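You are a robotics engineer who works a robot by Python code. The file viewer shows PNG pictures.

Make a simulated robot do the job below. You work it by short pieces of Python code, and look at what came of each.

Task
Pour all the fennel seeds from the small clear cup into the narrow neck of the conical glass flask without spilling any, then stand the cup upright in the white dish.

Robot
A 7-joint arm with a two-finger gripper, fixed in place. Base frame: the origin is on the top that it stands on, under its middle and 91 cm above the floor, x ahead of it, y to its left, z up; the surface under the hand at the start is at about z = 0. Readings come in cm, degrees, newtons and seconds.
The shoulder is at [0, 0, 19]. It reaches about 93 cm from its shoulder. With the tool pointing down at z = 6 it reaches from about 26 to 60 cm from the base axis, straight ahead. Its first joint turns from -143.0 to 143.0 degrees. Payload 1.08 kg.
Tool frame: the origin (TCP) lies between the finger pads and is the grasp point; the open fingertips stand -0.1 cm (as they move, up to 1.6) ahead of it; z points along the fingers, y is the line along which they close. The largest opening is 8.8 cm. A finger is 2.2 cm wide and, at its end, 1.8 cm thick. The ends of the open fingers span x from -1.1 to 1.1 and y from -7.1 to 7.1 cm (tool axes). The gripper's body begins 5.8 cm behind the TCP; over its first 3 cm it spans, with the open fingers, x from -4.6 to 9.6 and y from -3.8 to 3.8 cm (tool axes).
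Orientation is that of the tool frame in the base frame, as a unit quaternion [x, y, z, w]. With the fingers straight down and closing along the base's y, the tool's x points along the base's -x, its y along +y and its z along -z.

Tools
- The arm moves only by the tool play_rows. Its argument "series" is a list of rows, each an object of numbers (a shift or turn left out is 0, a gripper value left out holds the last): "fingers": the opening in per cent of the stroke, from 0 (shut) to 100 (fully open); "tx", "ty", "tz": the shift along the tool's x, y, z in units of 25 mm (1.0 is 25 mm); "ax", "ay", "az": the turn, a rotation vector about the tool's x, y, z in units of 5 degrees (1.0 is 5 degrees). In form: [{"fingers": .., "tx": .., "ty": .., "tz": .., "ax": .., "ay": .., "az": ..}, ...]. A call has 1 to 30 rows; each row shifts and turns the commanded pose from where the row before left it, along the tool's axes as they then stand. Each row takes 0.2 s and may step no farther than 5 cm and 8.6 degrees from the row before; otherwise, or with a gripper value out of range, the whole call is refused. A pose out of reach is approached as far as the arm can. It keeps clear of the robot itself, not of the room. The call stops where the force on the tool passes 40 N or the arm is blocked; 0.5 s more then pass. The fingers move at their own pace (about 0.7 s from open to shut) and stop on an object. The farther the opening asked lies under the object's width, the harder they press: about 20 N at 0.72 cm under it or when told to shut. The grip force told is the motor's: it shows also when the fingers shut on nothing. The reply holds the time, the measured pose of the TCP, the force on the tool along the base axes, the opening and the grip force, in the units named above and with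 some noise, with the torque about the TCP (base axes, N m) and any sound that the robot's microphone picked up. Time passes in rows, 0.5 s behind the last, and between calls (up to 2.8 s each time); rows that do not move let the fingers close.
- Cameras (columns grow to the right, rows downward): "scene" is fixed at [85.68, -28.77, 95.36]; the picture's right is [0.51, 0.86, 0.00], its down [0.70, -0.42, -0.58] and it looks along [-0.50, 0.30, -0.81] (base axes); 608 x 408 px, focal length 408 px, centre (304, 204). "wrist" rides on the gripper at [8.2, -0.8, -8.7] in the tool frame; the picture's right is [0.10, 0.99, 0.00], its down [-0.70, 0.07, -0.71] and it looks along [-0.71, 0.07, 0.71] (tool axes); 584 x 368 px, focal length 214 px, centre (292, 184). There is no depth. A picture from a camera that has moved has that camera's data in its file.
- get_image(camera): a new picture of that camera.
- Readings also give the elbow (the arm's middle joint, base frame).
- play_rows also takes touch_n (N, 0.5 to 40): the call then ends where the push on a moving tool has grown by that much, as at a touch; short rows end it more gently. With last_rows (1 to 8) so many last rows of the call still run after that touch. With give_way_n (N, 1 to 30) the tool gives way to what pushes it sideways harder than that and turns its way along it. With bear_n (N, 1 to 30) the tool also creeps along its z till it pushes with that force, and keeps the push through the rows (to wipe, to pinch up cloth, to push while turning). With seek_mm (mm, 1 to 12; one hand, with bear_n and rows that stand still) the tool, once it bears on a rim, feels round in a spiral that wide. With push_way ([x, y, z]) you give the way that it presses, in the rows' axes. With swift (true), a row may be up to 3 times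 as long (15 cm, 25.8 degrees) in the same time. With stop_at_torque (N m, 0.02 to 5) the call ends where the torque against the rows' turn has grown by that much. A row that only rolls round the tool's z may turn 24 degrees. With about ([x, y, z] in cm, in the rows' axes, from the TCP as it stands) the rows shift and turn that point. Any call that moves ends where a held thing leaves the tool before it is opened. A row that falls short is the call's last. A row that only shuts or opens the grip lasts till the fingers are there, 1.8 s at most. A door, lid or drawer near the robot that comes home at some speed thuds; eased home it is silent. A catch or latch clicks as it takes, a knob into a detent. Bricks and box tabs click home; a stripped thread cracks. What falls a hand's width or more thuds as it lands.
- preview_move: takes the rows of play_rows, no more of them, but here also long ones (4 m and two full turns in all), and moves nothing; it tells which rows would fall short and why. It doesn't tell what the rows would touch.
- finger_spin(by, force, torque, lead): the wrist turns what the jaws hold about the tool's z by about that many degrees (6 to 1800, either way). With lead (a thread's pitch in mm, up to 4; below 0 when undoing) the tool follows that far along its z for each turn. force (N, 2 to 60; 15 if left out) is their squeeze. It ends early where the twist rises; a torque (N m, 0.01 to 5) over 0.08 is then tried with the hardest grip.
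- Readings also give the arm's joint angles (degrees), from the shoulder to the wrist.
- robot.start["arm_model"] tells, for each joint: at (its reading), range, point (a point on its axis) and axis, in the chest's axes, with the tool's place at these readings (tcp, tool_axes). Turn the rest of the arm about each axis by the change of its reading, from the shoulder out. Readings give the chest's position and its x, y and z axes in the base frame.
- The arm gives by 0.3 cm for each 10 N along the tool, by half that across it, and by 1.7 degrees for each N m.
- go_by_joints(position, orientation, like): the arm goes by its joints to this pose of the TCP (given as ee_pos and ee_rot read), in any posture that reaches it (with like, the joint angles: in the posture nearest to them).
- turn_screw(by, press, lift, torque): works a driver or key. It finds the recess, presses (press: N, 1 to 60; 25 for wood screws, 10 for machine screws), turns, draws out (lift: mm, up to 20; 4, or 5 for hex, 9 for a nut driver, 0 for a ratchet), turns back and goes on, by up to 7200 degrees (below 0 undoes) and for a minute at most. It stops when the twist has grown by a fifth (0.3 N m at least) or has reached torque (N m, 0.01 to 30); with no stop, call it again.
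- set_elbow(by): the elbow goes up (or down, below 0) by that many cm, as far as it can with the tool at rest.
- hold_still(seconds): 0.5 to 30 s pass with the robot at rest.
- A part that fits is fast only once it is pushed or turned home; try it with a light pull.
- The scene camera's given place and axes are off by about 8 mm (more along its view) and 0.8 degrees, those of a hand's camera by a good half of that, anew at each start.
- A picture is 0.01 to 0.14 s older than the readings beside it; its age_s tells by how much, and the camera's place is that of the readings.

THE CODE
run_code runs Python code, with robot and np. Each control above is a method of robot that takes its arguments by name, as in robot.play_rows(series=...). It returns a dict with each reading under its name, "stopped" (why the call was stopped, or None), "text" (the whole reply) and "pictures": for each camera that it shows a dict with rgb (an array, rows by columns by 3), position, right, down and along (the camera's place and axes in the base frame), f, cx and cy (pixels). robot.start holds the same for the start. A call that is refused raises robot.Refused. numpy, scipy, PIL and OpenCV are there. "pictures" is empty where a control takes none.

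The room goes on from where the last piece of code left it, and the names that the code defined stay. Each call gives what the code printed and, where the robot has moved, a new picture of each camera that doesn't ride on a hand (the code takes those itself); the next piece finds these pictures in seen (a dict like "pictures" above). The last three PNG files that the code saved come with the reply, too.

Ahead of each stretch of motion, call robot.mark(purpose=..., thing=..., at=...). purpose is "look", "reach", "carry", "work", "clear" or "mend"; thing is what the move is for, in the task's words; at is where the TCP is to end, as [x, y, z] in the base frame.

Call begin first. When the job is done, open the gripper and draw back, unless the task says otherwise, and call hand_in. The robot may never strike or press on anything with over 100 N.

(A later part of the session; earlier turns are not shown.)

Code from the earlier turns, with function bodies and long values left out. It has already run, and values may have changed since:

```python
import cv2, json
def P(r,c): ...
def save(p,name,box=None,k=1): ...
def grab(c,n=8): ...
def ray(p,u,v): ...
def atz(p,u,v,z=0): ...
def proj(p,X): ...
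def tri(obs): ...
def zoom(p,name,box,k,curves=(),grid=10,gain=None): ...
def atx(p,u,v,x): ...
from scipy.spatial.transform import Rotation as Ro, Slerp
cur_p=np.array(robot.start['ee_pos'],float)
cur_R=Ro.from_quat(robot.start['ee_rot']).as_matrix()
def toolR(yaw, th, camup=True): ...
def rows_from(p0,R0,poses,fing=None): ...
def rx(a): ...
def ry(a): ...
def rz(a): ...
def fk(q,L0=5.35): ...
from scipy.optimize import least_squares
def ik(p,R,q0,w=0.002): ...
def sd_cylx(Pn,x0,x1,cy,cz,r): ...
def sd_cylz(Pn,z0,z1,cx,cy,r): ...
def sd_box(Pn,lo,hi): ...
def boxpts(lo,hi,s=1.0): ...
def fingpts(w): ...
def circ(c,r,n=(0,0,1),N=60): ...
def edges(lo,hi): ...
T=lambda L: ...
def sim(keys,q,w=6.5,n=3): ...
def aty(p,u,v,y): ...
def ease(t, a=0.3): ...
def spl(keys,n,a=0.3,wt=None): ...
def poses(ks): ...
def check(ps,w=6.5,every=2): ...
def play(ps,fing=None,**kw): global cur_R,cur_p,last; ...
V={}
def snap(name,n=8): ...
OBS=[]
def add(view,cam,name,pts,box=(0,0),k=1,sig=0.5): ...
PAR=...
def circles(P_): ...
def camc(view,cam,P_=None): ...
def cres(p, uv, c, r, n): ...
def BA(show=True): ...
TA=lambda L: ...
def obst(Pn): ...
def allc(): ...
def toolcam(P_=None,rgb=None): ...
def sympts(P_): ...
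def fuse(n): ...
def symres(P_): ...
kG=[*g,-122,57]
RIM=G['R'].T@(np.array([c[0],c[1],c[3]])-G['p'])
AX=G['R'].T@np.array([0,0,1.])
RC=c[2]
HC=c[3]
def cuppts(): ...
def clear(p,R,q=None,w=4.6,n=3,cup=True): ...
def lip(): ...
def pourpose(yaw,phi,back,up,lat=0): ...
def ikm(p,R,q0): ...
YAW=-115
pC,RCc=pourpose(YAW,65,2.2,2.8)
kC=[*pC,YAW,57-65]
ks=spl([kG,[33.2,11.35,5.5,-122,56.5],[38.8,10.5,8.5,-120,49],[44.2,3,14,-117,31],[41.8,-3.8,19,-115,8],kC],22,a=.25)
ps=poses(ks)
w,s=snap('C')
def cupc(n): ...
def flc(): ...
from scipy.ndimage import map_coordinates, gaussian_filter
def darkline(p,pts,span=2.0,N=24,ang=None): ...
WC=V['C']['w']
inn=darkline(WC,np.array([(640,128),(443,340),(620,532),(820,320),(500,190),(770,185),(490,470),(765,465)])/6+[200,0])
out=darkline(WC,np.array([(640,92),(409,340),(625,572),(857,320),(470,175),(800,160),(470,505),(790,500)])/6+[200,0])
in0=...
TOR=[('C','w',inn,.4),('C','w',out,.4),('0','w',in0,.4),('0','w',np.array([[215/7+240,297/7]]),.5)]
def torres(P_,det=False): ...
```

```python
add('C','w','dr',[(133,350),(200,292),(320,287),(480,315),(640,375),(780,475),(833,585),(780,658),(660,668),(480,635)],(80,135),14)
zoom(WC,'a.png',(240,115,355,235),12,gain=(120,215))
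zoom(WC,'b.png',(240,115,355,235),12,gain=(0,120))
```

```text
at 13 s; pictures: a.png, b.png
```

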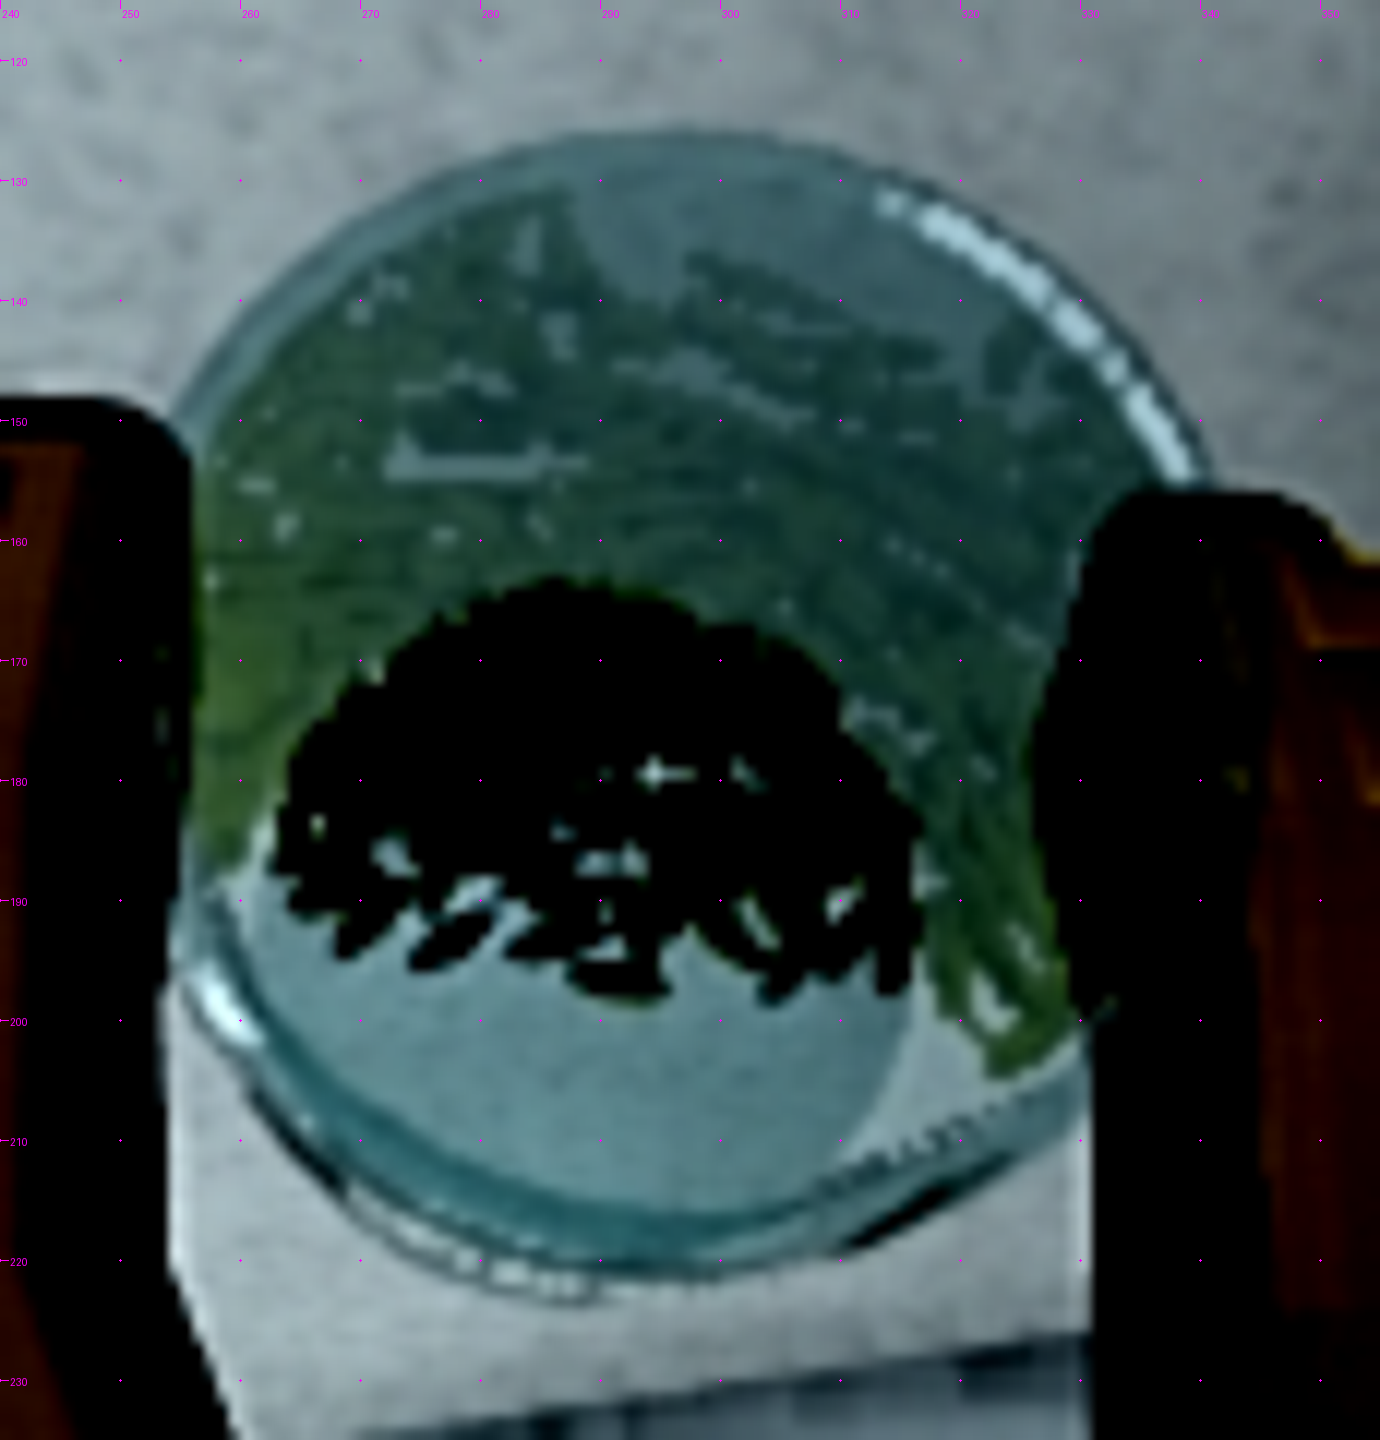

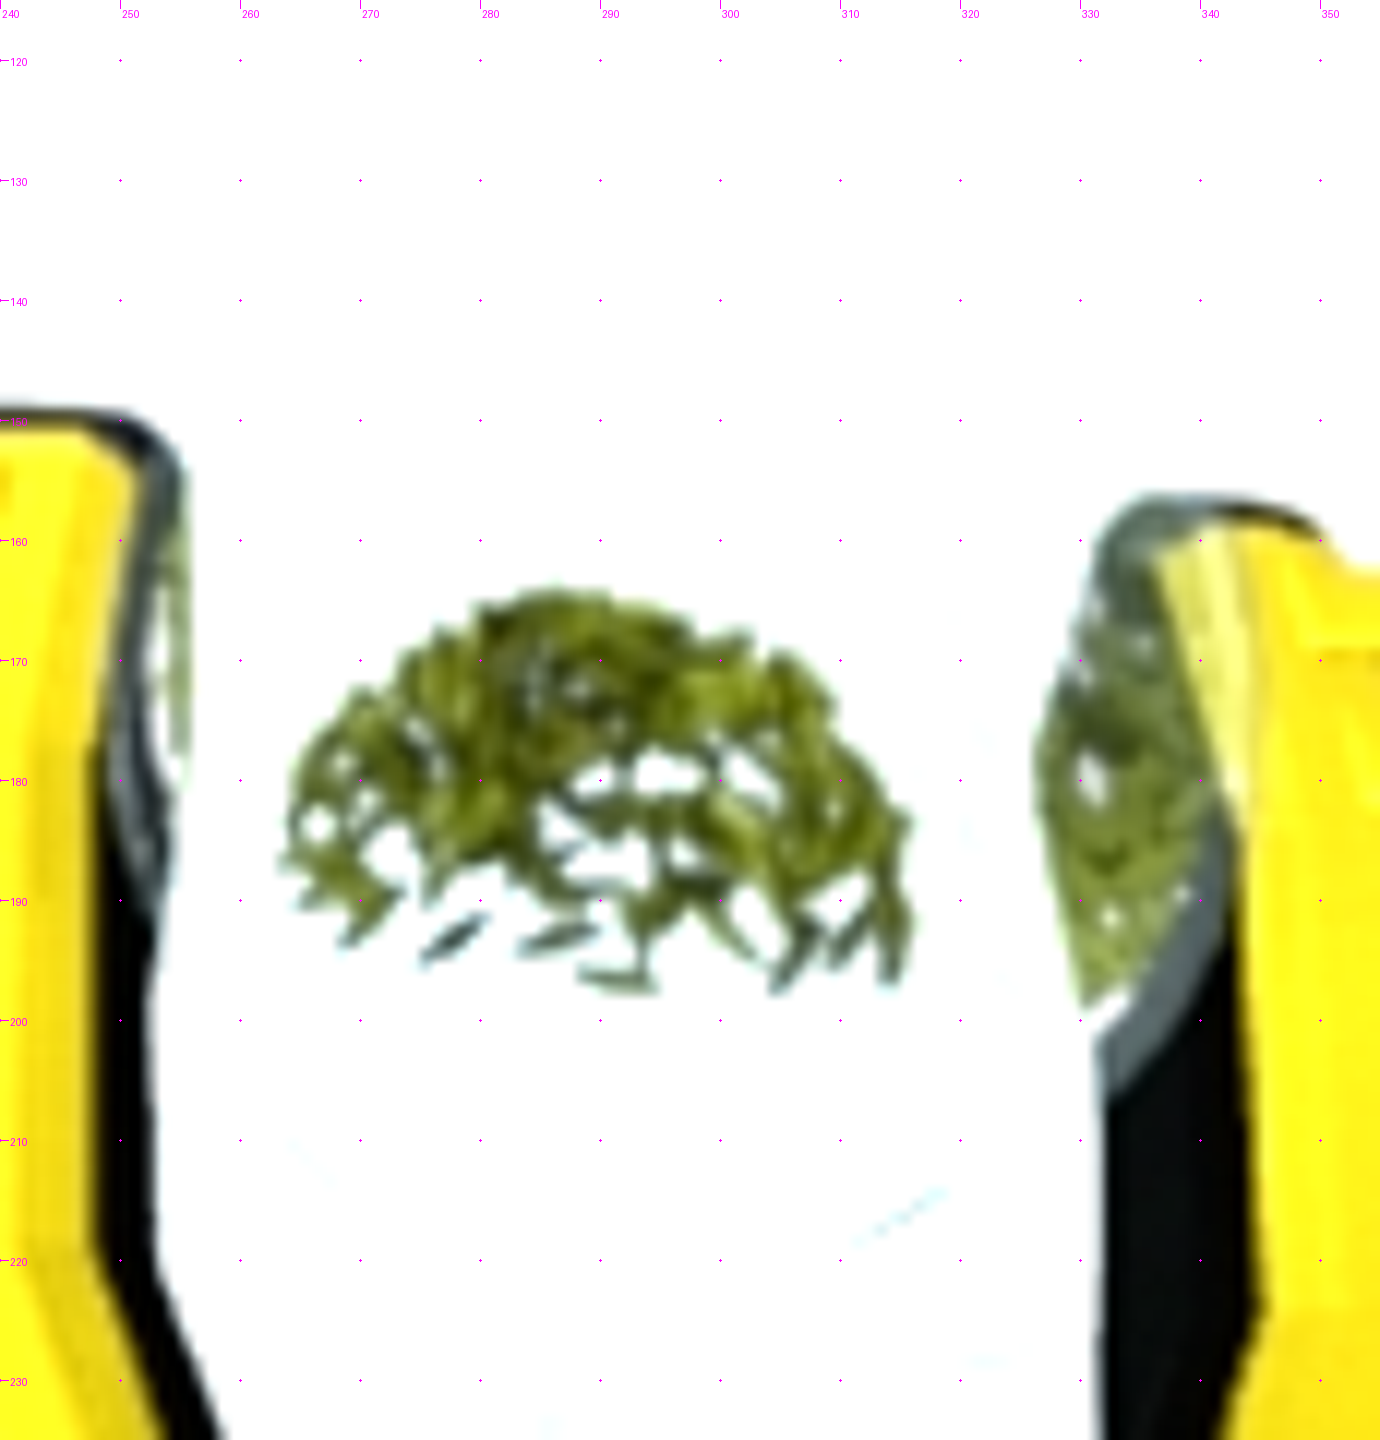

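```python
rimuv=np.array([(175,405),(260,295),(400,190),(540,137),(680,125),(830,145),(980,205),(1110,320),(1200,460),(1258,690),(1225,930),(1125,1095),(1000,1180),(860,1248),(700,1280),(110,830),(103,720),(135,915),(120,560)])/12+[240,115]
botuv=np.array([(575,1305),(470,1288),(370,1235),(280,1148)])/12+[240,115]
OBS[:]=[o for o in OBS if not(o[0]=='G' and o[2] in('ct','cb'))]
add('G','w','ct',rimuv,sig=.8);add('G','w','cb',botuv,sig=.8)
BA(False)
for k in ('wt','wr','cup','fl','tor','dish','wh','he','vC','vG'): print(k,PAR[k])
c=PAR['cup'];RC=c[2];HC=c[3];FL=PAR['fl'][[0,1,3]].copy();TC=toolcam()
def fitcup(rimuv,botuv):
    def f(x):
        a=Ro.from_rotvec([x[3],x[4],0]).apply(AX)
        return np.r_[cres(TC,rimuv,x[:3],RC,a),cres(TC,botuv,x[:3]-a*HC,RC,a),x[3:]/.02]
    r=least_squares(f,np.r_[RIM,0,0]);print(r.x,np.degrees(r.x[3:]),r.fun.round(1));return r.x[:3],Ro.from_rotvec([r.x[3],r.x[4],0]).apply(AX)
RIM,AX=fitcup(rimuv,botuv);print(RIM,AX,lip())
def gap(p,R):
    C=(circ(FL,PAR['tor'][0],N=180)-p)@R-RIM; a=C@AX; r=np.linalg.norm(C-np.outer(a,AX),axis=1)
    dr=np.maximum(np.maximum(r-RC,RC-.2-r),0); return np.hypot(dr,np.maximum(a,0)).min()-PAR['tor'][1]
for phi in (80,90,100,110,120,130):
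    print(phi,[round(gap(*pourpose(YAW,phi,.6,up)),2) for up in (-.2,0,.2,.4,.6,.8)])
```

```text
wt [-0.175 -0.094 -0.758]
wr [0.05  0.243 0.601]
cup [32.233 11.507  2.366  7.057  2.351]
fl [35.316 -9.116  4.112 14.374  1.574  1.833  1.856]
tor [1.715 0.141]
dish [70.724  1.735  2.815  3.453  0.406  2.259]
wh [30.283  4.587 14.487  8.418]
he [36.972  4.401 21.087  1.062]
vC [-0.027 -0.01  -0.02   0.049 -0.034  0.052]
vG [ 0.047  0.04   0.003 -0.053 -0.018 -0.062]
[ 1.997 -0.006 -1.451 -0.004  0.006] [-0.221  0.368] [ 0.3  0.2 -0.  -0.3 -0.2 -0.4 -0.7 -0.   0.5  0.8  0.  -0.5  0.6  0.1
 -0.7 -0.4  0.5 -0.7  0.9 -0.3 -0.1  0.3  0.1 -0.2  0.3]
[ 1.997 -0.006 -1.451] [ 0.835  0.    -0.551] [ 3.3   -0.006  0.523]
80 [np.float64(-0.14), np.float64(-0.14), np.float64(-0.14), np.float64(0.05), np.float64(0.25), np.float64(0.44)]
90 [np.float64(-0.14), np.float64(-0.14), np.float64(0.05), np.float64(0.25), np.float64(0.45), np.float64(0.65)]
100 [np.float64(-0.14), np.float64(0.04), np.float64(0.24), np.float64(0.44), np.float64(0.64), np.float64(0.83)]
110 [np.float64(0.04), np.float64(0.23), np.float64(0.42), np.float64(0.61), np.float64(0.8), np.float64(0.99)]
120 [np.float64(0.18), np.float64(0.34), np.float64(0.5), np.float64(0.67), np.float64(0.84), np.float64(1.02)]
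130 [np.float64(0.14), np.float64(0.31), np.float64(0.48), np.float64(0.65), np.float64(0.82), np.float64(1.0)]
at 13 s; pictures: none, as the robot has not moved
```

```python
OFF=np.array([0.08,-0.03,0.02])
def pp(phi,back,up,off=None):
    p,R=pourpose(YAW,phi,back,up); return p+(OFF if off is None else off),R
def pourpath(a,b,n,e=.3):
    # from the commanded pose (near a) to b, blending out the start mismatch
    ts=ease(np.arange(1,n+1)/n,e); a=np.array(a,float);b=np.array(b,float); d=cur_p-pp(*a)[0];out=[]
    for t in ts:
        p,R=pp(*(a+(b-a)*t)); out.append((p+d*(1-t),R))
    return out
st=(92,.6,.85)
ps=pourpath((65,2.2,2.8),st,12)
print([round(float(gap(*x)),2) for x in ps]); check(ps,4.6,4)
robot.mark(purpose="work",thing="pour the fennel seeds into the conical glass flask",at=[float(x) for x in ps[-1][0]])
play(ps)
w,s=snap('D');fuse('D')
def lipstate(p,R):
    h=np.array([np.cos(np.radians(YAW)),np.sin(np.radians(YAW)),0]);d=p+R@lip()-FL;a=R@AX
    return dict(back=round(float(-d@h),2),lat=round(float(d@[-h[1],h[0],0]),2),up=round(float(d[2]),2),phi=round(float(np.degrees(np.arccos(a[2]))),1),gap=round(float(gap(p,R)),2))
print(lipstate(V['D']['p'],V['D']['R']))
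zoom(camc('D','w'),'b.png',(210,40,380,240),7,flc(),gain=(0,220))
zoom(camc('D','s'),'c.png',(220,160,330,280),8,[],gain=(0,210))
```

```text
[2.46, 2.34, 2.16, 1.95, 1.76, 1.56, 1.37, 1.19, 1.02, 0.88, 0.79, 0.76]
3 [37.4 -5.  18. ] [  7.   9.  18.  28. -26.  13. -69.] 0.0 [('cup-flask', 2.0), ('fing-wheel', 2.5)]
7 [37.  -5.8 17.8] [ 13.   9.  25.  28. -26.  13. -82.] 0.0 [('cup-flask', 1.3), ('fing-wheel', 2.2)]
11 [36.7 -6.4 17.6] [ 16.  10.  29.  28. -25.  13. -91.] 0.0 [('cup-flask', 0.9), ('fing-wheel', 2.1)]
every row is in reach
t: 15.7
ee_pos: [36.52, -6.42, 17.61]
ee_rot: [-0.514, 0.804, 0.161, 0.253]
contact_force: [-1.2, 0.0, -1.4]
wrist_torque: [-0.01, -0.02, 0.0]
width: 4.51
gripper_force: 10.4
joint angles: [15.2, 9.8, 30.8, 28.0, -29.1, 13.6, -88.4]
elbow: [17.51, -20.68, 47.24]
joints allow a turn about the tool's z of: [310.0, -90.0]
chest position: [0.12, 0.03, 27.58]
chest axes: [[1.0, 0.0, 0.0], [0.0, 1.0, 0.0], [0.0, 0.0, 1.0]]
stopped None err [-0.14   0.001  0.045] [-0.127 -0.016  0.16 ]
D [36.525 -6.39  17.556] [array([-0.01, -0.03,  0.05]), array([ 0.02,  0.08, -0.04]), array([-0.02, -0.05, -0.02])] [array([-0.03, -0.06,  0.11]), array([0.  , 0.06, 0.03]), array([ 0.03, -0.  , -0.14])]
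{'back': 0.57, 'lat': -0.05, 'up': 0.86, 'phi': 91.5, 'gap': 0.75}
at 16 s; pictures: scene, b.png, c.png
```

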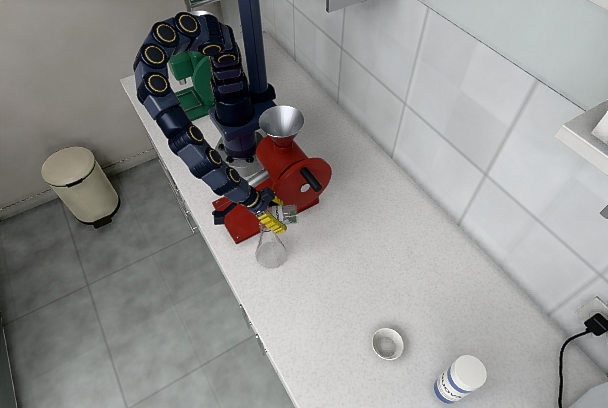

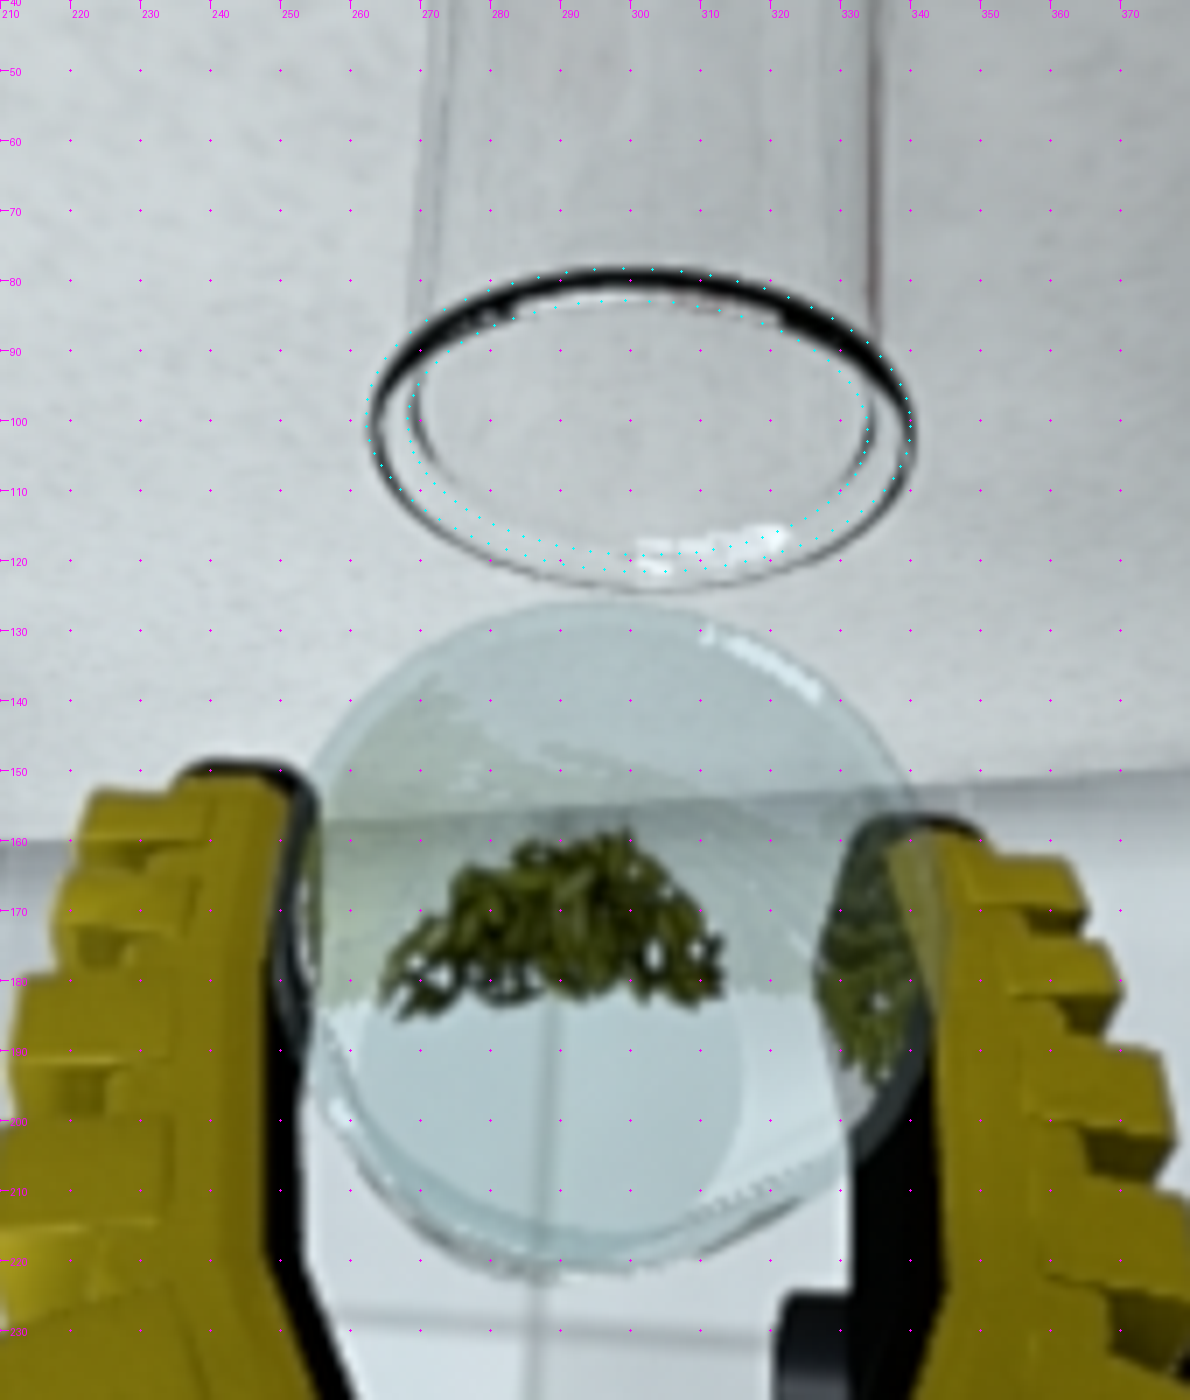

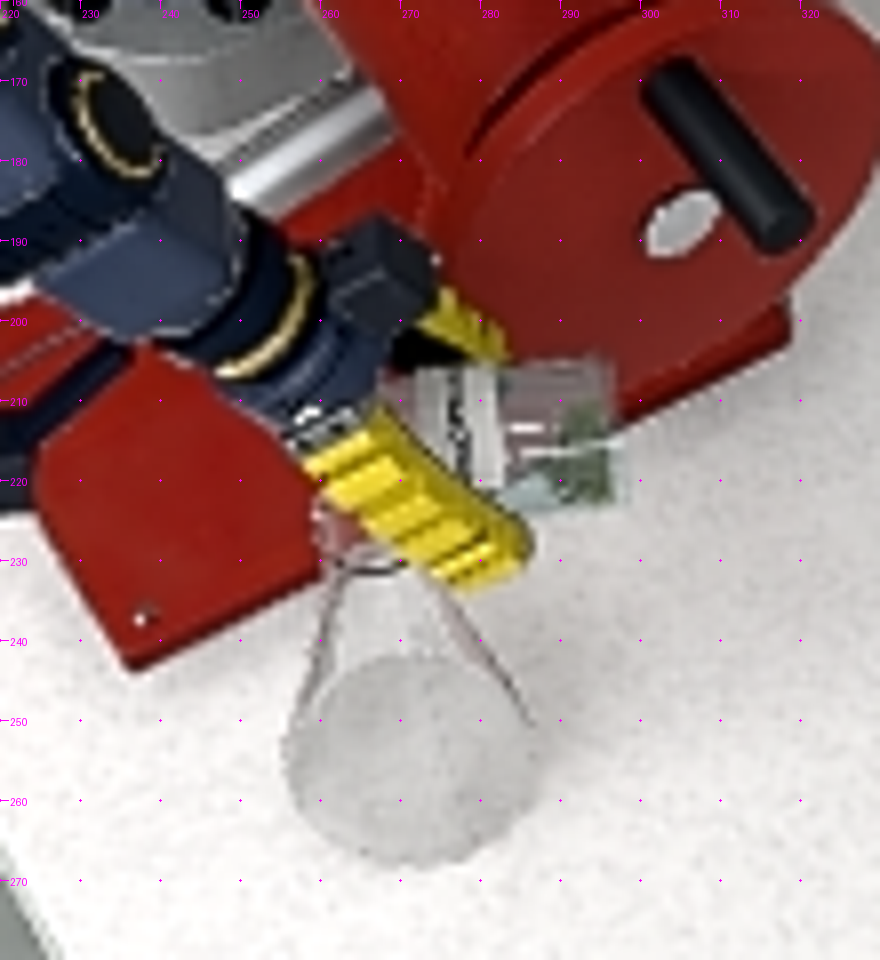

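```python
def torobs(n,use=lambda uv:True,span=2.5):
    # dark silhouette lines of the bead, searched near the predicted outer silhouette
    p=camc(n,'w');g=gaussian_filter(p['rgb'].mean(2),.5);out=[]
    for t in np.linspace(0,2*np.pi,36,endpoint=False):
        rad=np.array([np.cos(t),np.sin(t),0]);X=FL+PAR['tor'][0]*rad;tan=np.array([-rad[1],rad[0],0]);nn=np.cross(tan,X-p['position']);nn/=np.linalg.norm(nn)
        a=proj(p,X);b=proj(p,X+nn*PAR['tor'][1]);c0=proj(p,circ(FL,PAR['tor'][0])).mean(0)
        if (b-a)@(a-c0)<0: b=proj(p,X-nn*PAR['tor'][1])
        d=(b-a)/np.linalg.norm(b-a);L=b+np.outer(np.linspace(-span,span,81),d);v=map_coordinates(g,[L[:,1]-.5,L[:,0]-.5],order=3);i=v.argmin()
        if 0<i<80 and use(L[i]): out.append(L[i])
    return np.array(out)
o=torobs('D',lambda uv:uv[1]>96);print(len(o))
TOR.append(('D','w',np.vstack([o,np.array([(416,410),(872,428)])/7+[210,40]]),.4))
BA(False);torres(PAR,True)
for k in ('wt','wr','cup','fl','tor','vC','vD'): print(k,PAR[k])
c=PAR['cup'];RC=c[2];HC=c[3];FL=PAR['fl'][[0,1,3]].copy();TC=toolcam();RIM,AX=fitcup(rimuv,botuv)
def vispose(n):
    p=camc(n,'w');M=np.stack([p['right'],p['down'],p['along']],1);Mt=np.stack([TC['right'],TC['down'],TC['along']],1);R=M@Mt.T;return p['position']-R@TC['position'],R
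print(lipstate(*vispose('D')),cur_p-vispose('D')[0])
```

```text
22
C w 0.38 0.07
C w 0.52 0.14
0 w 0.1 -0.05
0 w 0.49 0.49
D w 0.25 -0.1
wt [-0.175 -0.04  -0.78 ]
wr [0.084 0.241 0.605]
cup [32.245 11.55   2.368  7.064  2.35 ]
fl [35.32  -9.09   4.116 14.459  1.57   1.833  1.841]
tor [1.706 0.135]
vC [-0.02  -0.006  0.021  0.036 -0.044  0.066]
vD [-0.025  0.004 -0.048  0.028 -0.028 -0.036]
[ 1.973 -0.005 -1.496 -0.002  0.001] [-0.088  0.057] [ 0.3  0.2 -0.1 -0.3 -0.2 -0.4 -0.7 -0.   0.5  0.8  0.  -0.5  0.6  0.1
 -0.6 -0.3  0.6 -0.7  0.9 -0.3 -0.1  0.2  0.  -0.1  0. ]
{'back': 0.5, 'lat': -0.01, 'up': 0.84, 'phi': 91.4, 'gap': 0.73} [0.121 0.024 0.002]
at 16 s; pictures: none, as the robot has not moved
```

```python
OFF=np.array([0.11,0.0,0.01])
def look(n,box=(220,70,375,240)):
    w,s=snap(n,6);fuse(n)
    print('by readings',lipstate(V[n]['p'],V[n]['R']))
    zoom(camc(n,'w'),'b.png',box,7,flc(),gain=(0,220)); save(w,'a.png',None,2)
nw=(103,.55,.38)
ps=pourpath(st,nw,12,.25);st=nw
print([round(float(gap(p-OFF,R)),2) for p,R in ps]); check(ps,4.6,6)
robot.mark(purpose="work",thing="pour the fennel seeds into the conical glass flask",at=[float(x) for x in ps[-1][0]])
play(ps);look('E')
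```

```text
[0.71, 0.7, 0.68, 0.65, 0.63, 0.6, 0.58, 0.56, 0.53, 0.51, 0.49, 0.49]
5 [36.6 -6.6 17.6] [ 16.  10.  34.  27. -27.  15. -95.] 0.0 [('cup-flask', 0.6), ('fing-wheel', 2.1)]
11 [36.5 -6.8 17.5] [  17.   11.   36.   27.  -23.   16. -103.] 0.0 [('cup-flask', 0.4), ('fing-wheel', 2.1)]
every row is in reach
t: 18.5
ee_pos: [36.38, -6.86, 17.55]
ee_rot: [-0.494, 0.777, 0.211, 0.328]
contact_force: [0.4, 0.7, -0.6]
wrist_torque: [0.0, 0.03, 0.02]
width: 4.51
gripper_force: 11.0
joint angles: [21.2, 11.6, 29.9, 27.7, -9.2, 14.5, -110.7]
elbow: [16.97, -23.09, 45.28]
joints allow a turn about the tool's z of: [320.0, -70.0]
chest position: [0.12, 0.03, 27.58]
chest axes: [[1.0, 0.0, 0.0], [0.0, 1.0, 0.0], [0.0, 0.0, 1.0]]
stopped None err [-0.095 -0.023  0.009] [ 0.014  0.236 -0.012]
E [36.33  -6.832 17.572] [array([ 0.05, -0.03, -0.02]), array([-0.03,  0.03, -0.01]), array([-0.02,  0.  ,  0.03])] [array([0.08, 0.08, 0.04]), array([-0.07, -0.01,  0.  ]), array([-0.02, -0.06, -0.04])]
by readings {'back': 0.53, 'lat': -0.04, 'up': 0.43, 'phi': 102.4, 'gap': 0.53}
at 19 s; pictures: scene, b.png, a.png
```

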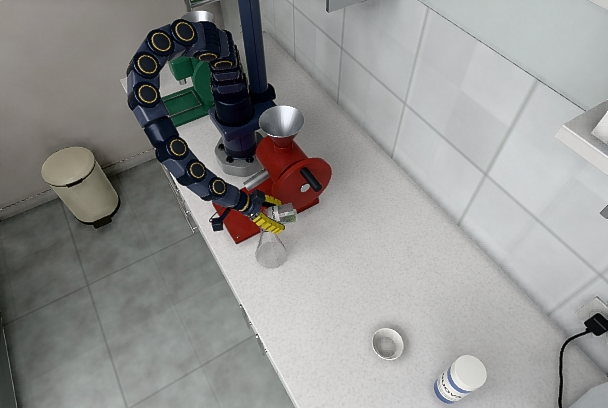

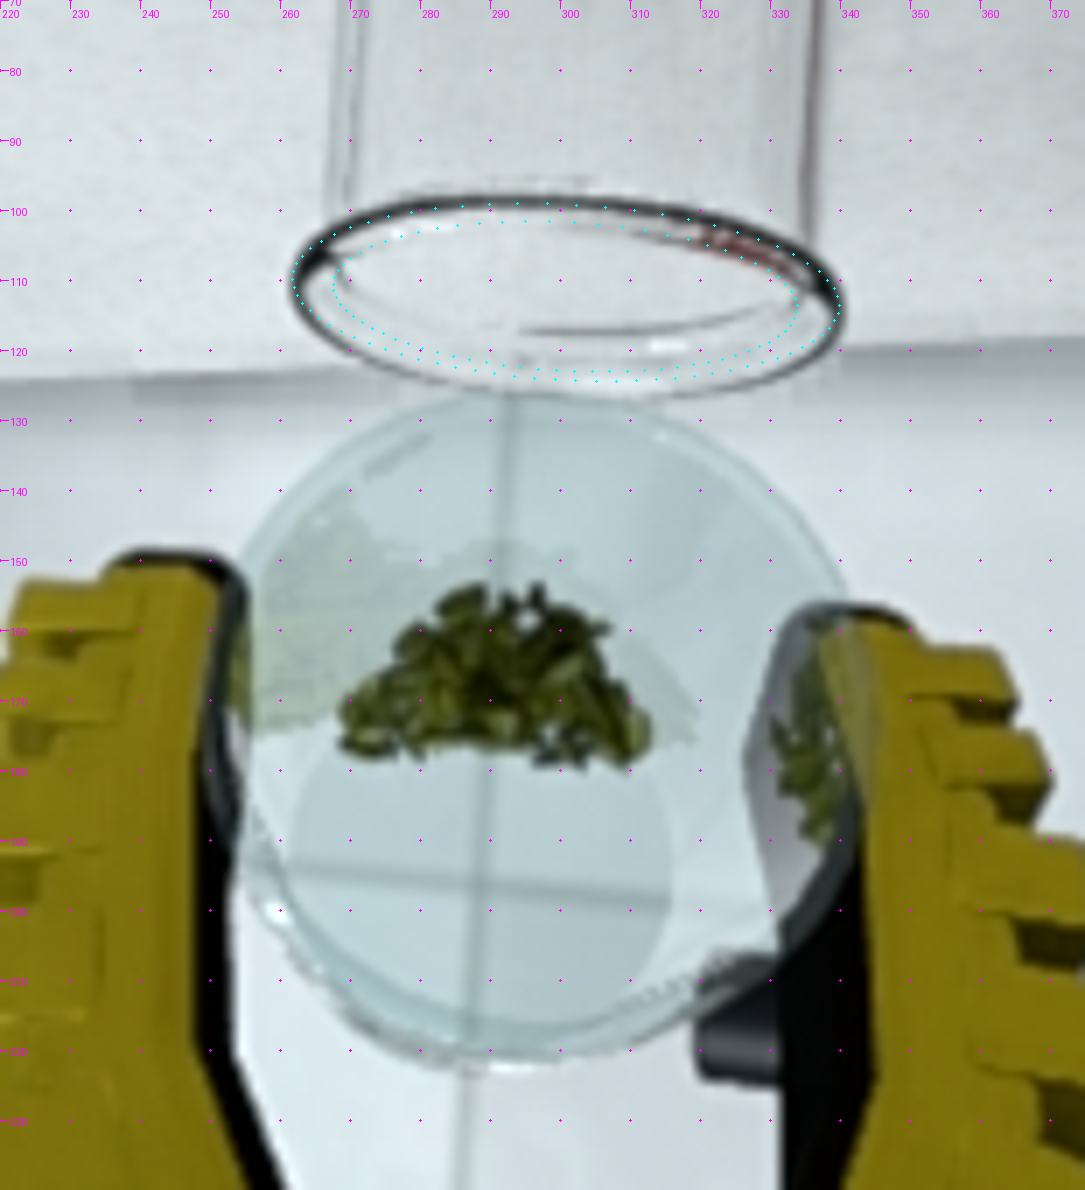

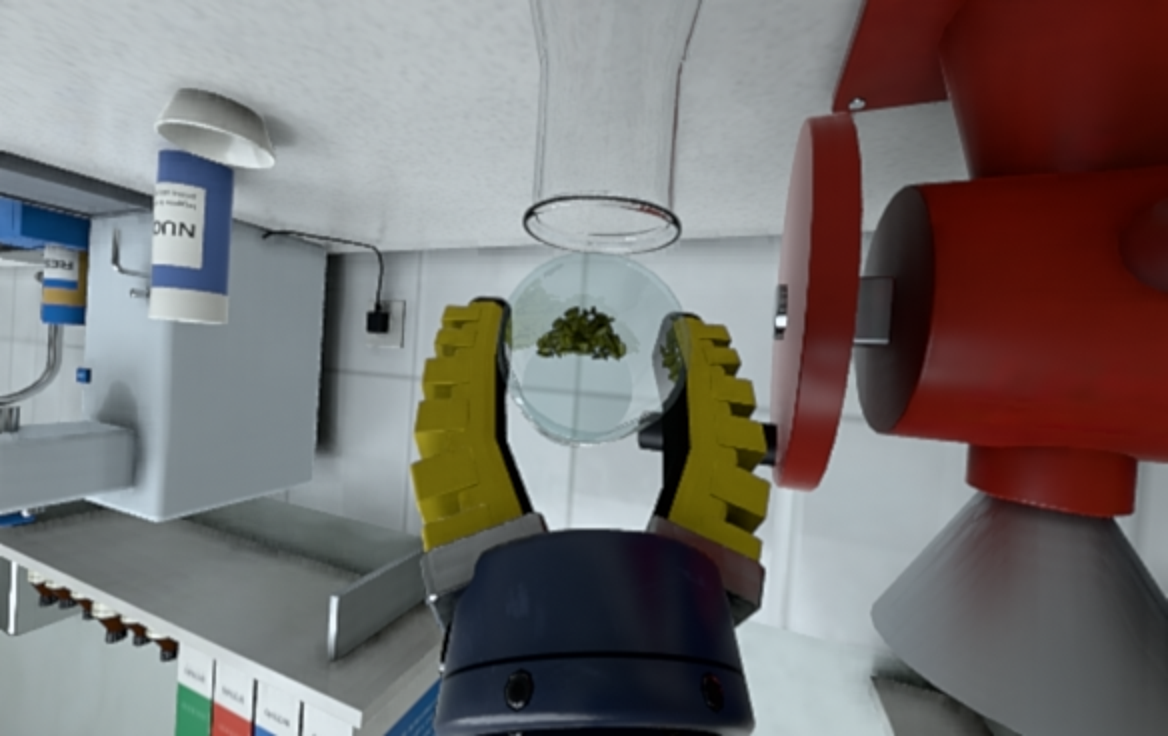

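```python
OFF=np.array([0.13,0.0,-0.01])
nw=(110,.55,.1)
ps=pourpath(st,nw,15,.15);st=nw
print([round(float(gap(p-OFF,R)),2) for p,R in ps])
robot.mark(purpose="work",thing="pour the fennel seeds into the conical glass flask",at=[float(x) for x in ps[-1][0]])
play(ps);look('F')
```

```text
[0.5, 0.49, 0.48, 0.47, 0.46, 0.44, 0.43, 0.42, 0.41, 0.39, 0.38, 0.37, 0.36, 0.35, 0.35]
t: 21.7
ee_pos: [36.16, -7.2, 17.36]
ee_rot: [-0.481, 0.756, 0.238, 0.375]
contact_force: [0.0, 0.5, -1.1]
wrist_torque: [-0.02, 0.0, -0.01]
width: 4.51
gripper_force: 10.5
joint angles: [23.1, 12.8, 31.0, 27.1, -2.4, 16.0, -120.7]
elbow: [16.02, -24.1, 43.36]
joints allow a turn about the tool's z of: [330.0, -50.0]
chest position: [0.12, 0.03, 27.58]
chest axes: [[1.0, 0.0, 0.0], [0.0, 1.0, 0.0], [0.0, 0.0, 1.0]]
stopped None err [-0.191 -0.052 -0.096] [-0.263  0.067 -0.093]
F [36.2   -7.166 17.396] [array([-0.04, -0.03, -0.04]), array([ 0.06,  0.06, -0.06]), array([-0.02, -0.03,  0.1 ])] [array([0.09, 0.05, 0.01]), array([-0.01, -0.01, -0.01]), array([-0.08, -0.04,  0.  ])]
by readings {'back': 0.51, 'lat': -0.01, 'up': 0.04, 'phi': 109.2, 'gap': 0.29}
at 22 s; pictures: scene, b.png, a.png
```

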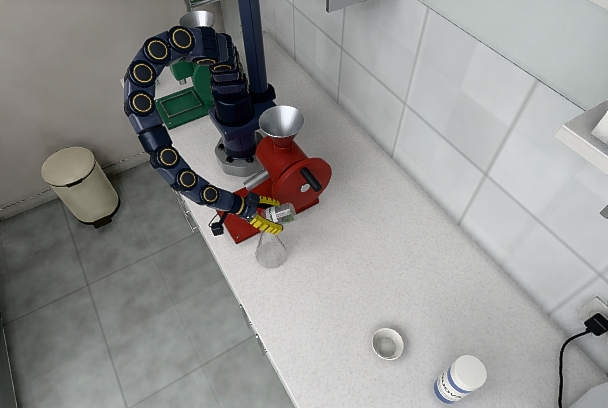

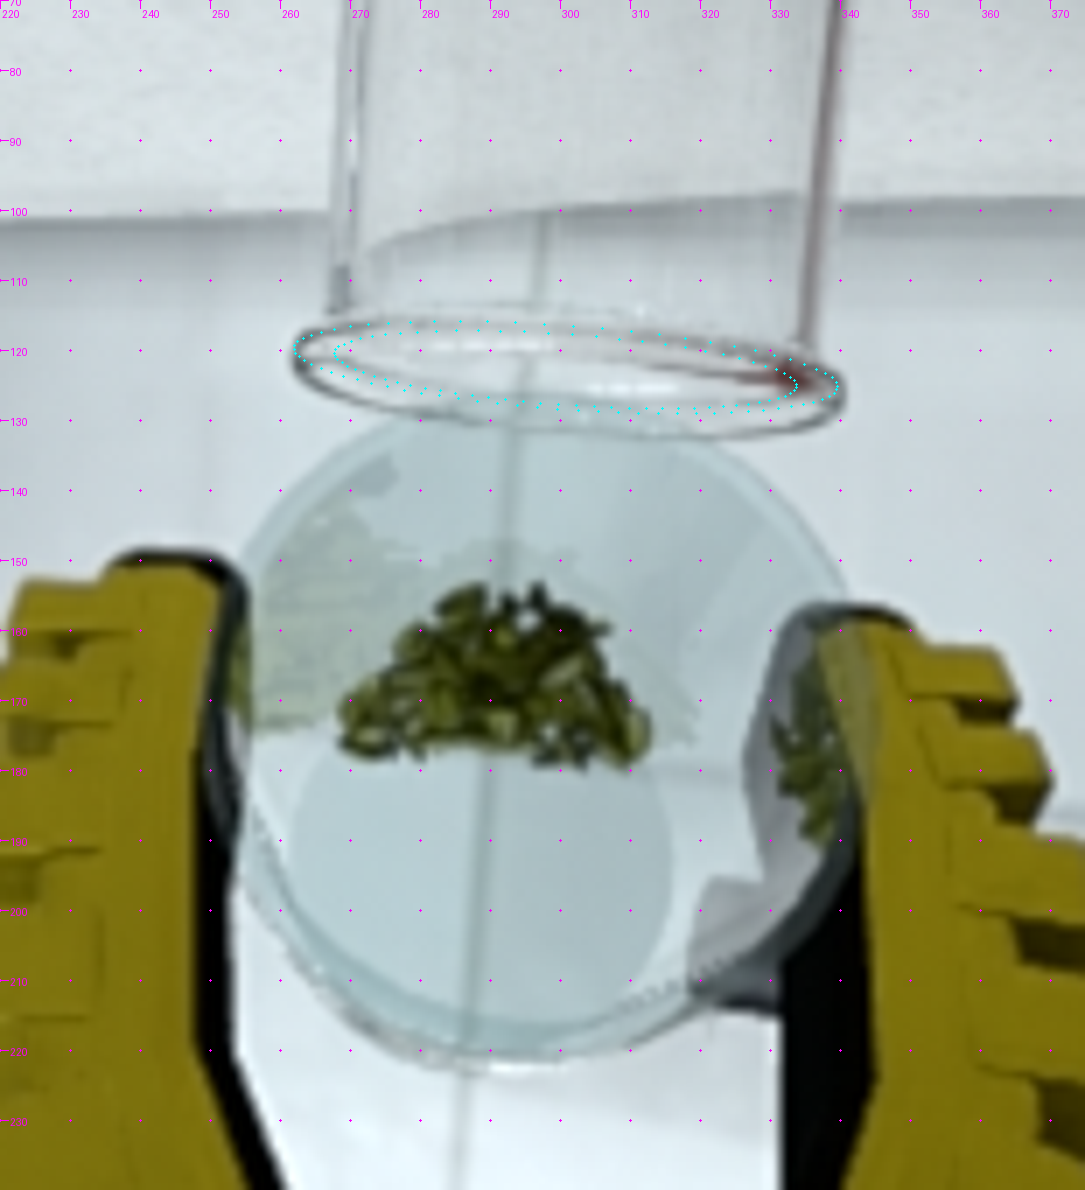

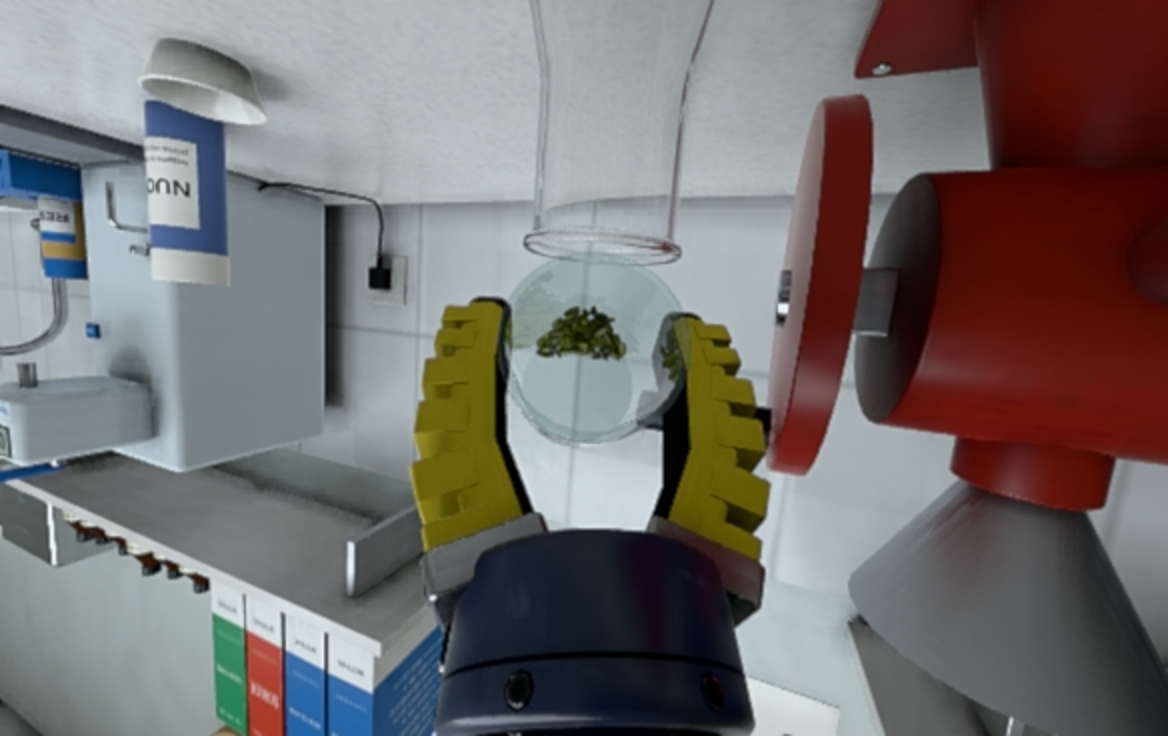

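```python
nw=(116,.55,.03)
ps=pourpath(st,nw,16,.12);st=nw
print([round(float(gap(p-OFF,R)),2) for p,R in ps])
robot.mark(purpose="work",thing="pour the fennel seeds into the conical glass flask",at=[float(x) for x in ps[-1][0]])
play(ps);look('H')
```

```text
[0.35, 0.35, 0.35, 0.36, 0.36, 0.36, 0.36, 0.37, 0.37, 0.37, 0.38, 0.38, 0.38, 0.38, 0.38, 0.38]
t: 25.1
ee_pos: [36.04, -7.36, 17.42]
ee_rot: [-0.468, 0.735, 0.265, 0.413]
contact_force: [-0.4, -0.6, -1.0]
wrist_torque: [-0.01, 0.01, -0.04]
width: 4.51
gripper_force: 10.8
joint angles: [24.6, 14.1, 30.8, 26.5, 5.2, 17.9, -129.0]
elbow: [16.35, -25.0, 42.52]
joints allow a turn about the tool's z of: [330.0, -50.0]
chest position: [0.12, 0.03, 27.58]
chest axes: [[1.0, 0.0, 0.0], [0.0, 1.0, 0.0], [0.0, 0.0, 1.0]]
stopped None err [-0.179  0.071 -0.117] [-0.134  0.251  0.069]
H [36.061 -7.332 17.468] [array([-0.02, -0.03, -0.05]), array([ 0.07, -0.05, -0.04]), array([-0.05,  0.08,  0.09])] [array([-0.1 , -0.05, -0.  ]), array([-0.08, -0.01, -0.01]), array([0.17, 0.06, 0.01])]
by readings {'back': 0.62, 'lat': -0.08, 'up': -0.04, 'phi': 115.4, 'gap': 0.27}
at 26 s; pictures: scene, b.png, a.png
```

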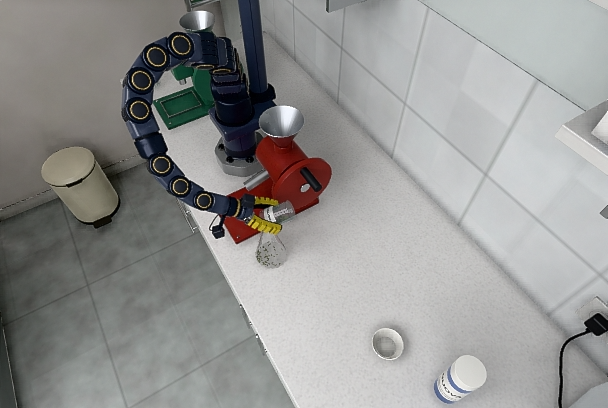

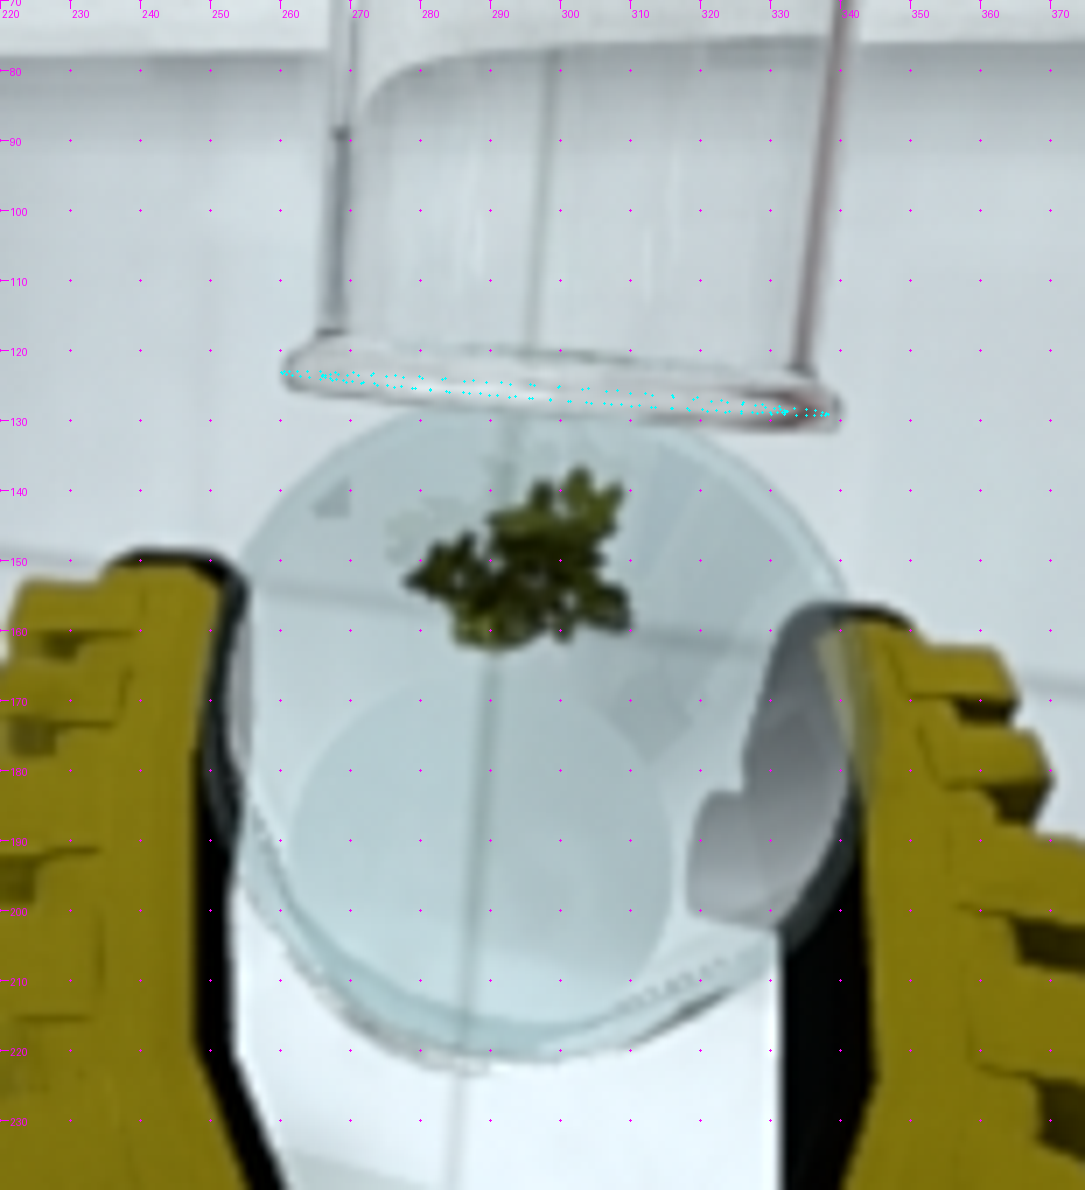

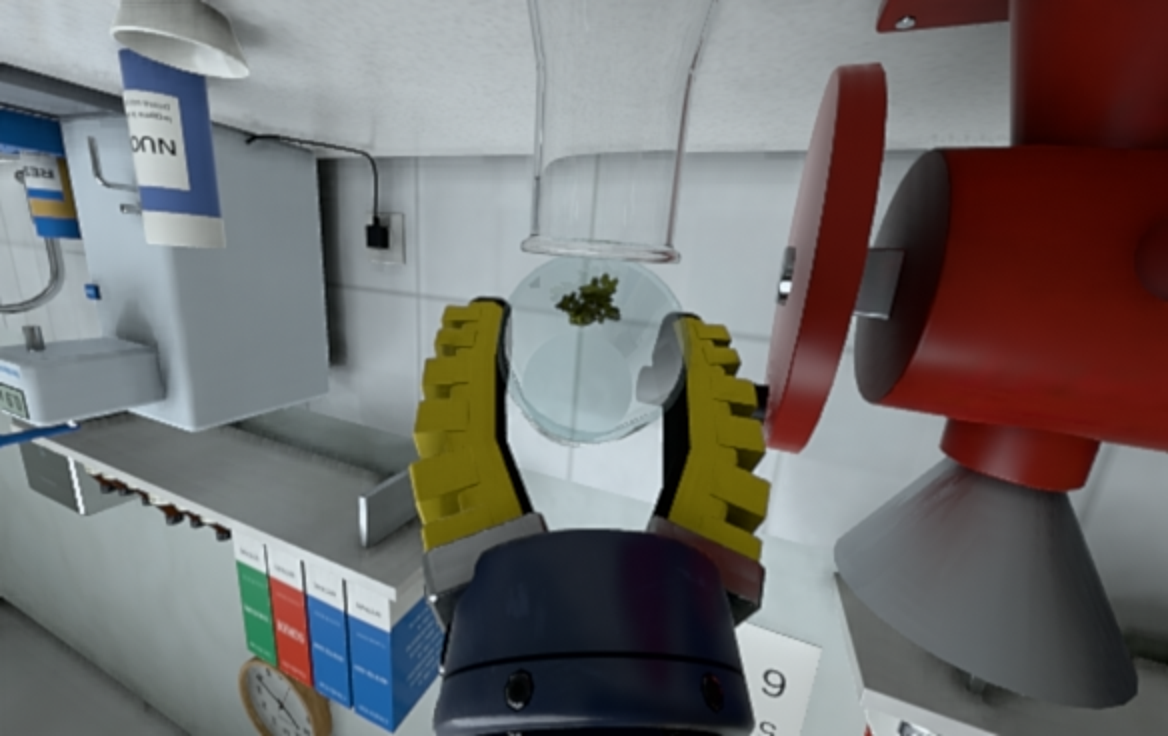

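```python
nw=(128,.52,.08)
ps=pourpath(st,nw,24,.1);st=nw
print([round(float(gap(p-OFF,R)),2) for p,R in ps]); 
pv=robot.preview_move(series=rows_from(cur_p,cur_R,ps))['text'];print(pv)
assert pv.startswith('every')
robot.mark(purpose="work",thing="pour the fennel seeds into the conical glass flask",at=[float(x) for x in ps[-1][0]])
play(ps);look('I')
zoom(camc('I','s'),'c.png',(200,180,340,310),8,[],grid=0)
```

```text
[0.38, 0.38, 0.38, 0.38, 0.38, 0.38, 0.38, 0.38, 0.39, 0.39, 0.39, 0.39, 0.39, 0.39, 0.39, 0.39, 0.39, 0.39, 0.39, 0.39, 0.39, 0.39, 0.39, 0.39]
every row is in reach
t: 30.4
ee_pos: [35.83, -8.01, 17.77]
ee_rot: [-0.436, 0.689, 0.311, 0.487]
contact_force: [1.1, -0.4, 0.1]
wrist_torque: [-0.01, -0.01, 0.01]
width: 4.51
gripper_force: 10.4
joint angles: [26.8, 16.7, 30.3, 25.2, 16.5, 22.1, -141.5]
elbow: [16.37, -26.72, 39.75]
joints allow a turn about the tool's z of: [330.0, -30.0]
chest position: [0.12, 0.03, 27.58]
chest axes: [[1.0, 0.0, 0.0], [0.0, 1.0, 0.0], [0.0, 0.0, 1.0]]
stopped None err [-0.095  0.05  -0.016] [-0.223  0.351 -0.19 ]
I [35.794 -7.889 17.816] [array([ 0.04, -0.12, -0.05]), array([0.04, 0.04, 0.02]), array([-0.08,  0.09,  0.03])] [array([-0.16,  0.  , -0.09]), array([-0.02, -0.05,  0.01]), array([0.18, 0.04, 0.08])]
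by readings {'back': 0.66, 'lat': -0.09, 'up': 0.1, 'phi': 127.3, 'gap': 0.35}
at 30 s; pictures: scene, b.png, a.png, c.png
```

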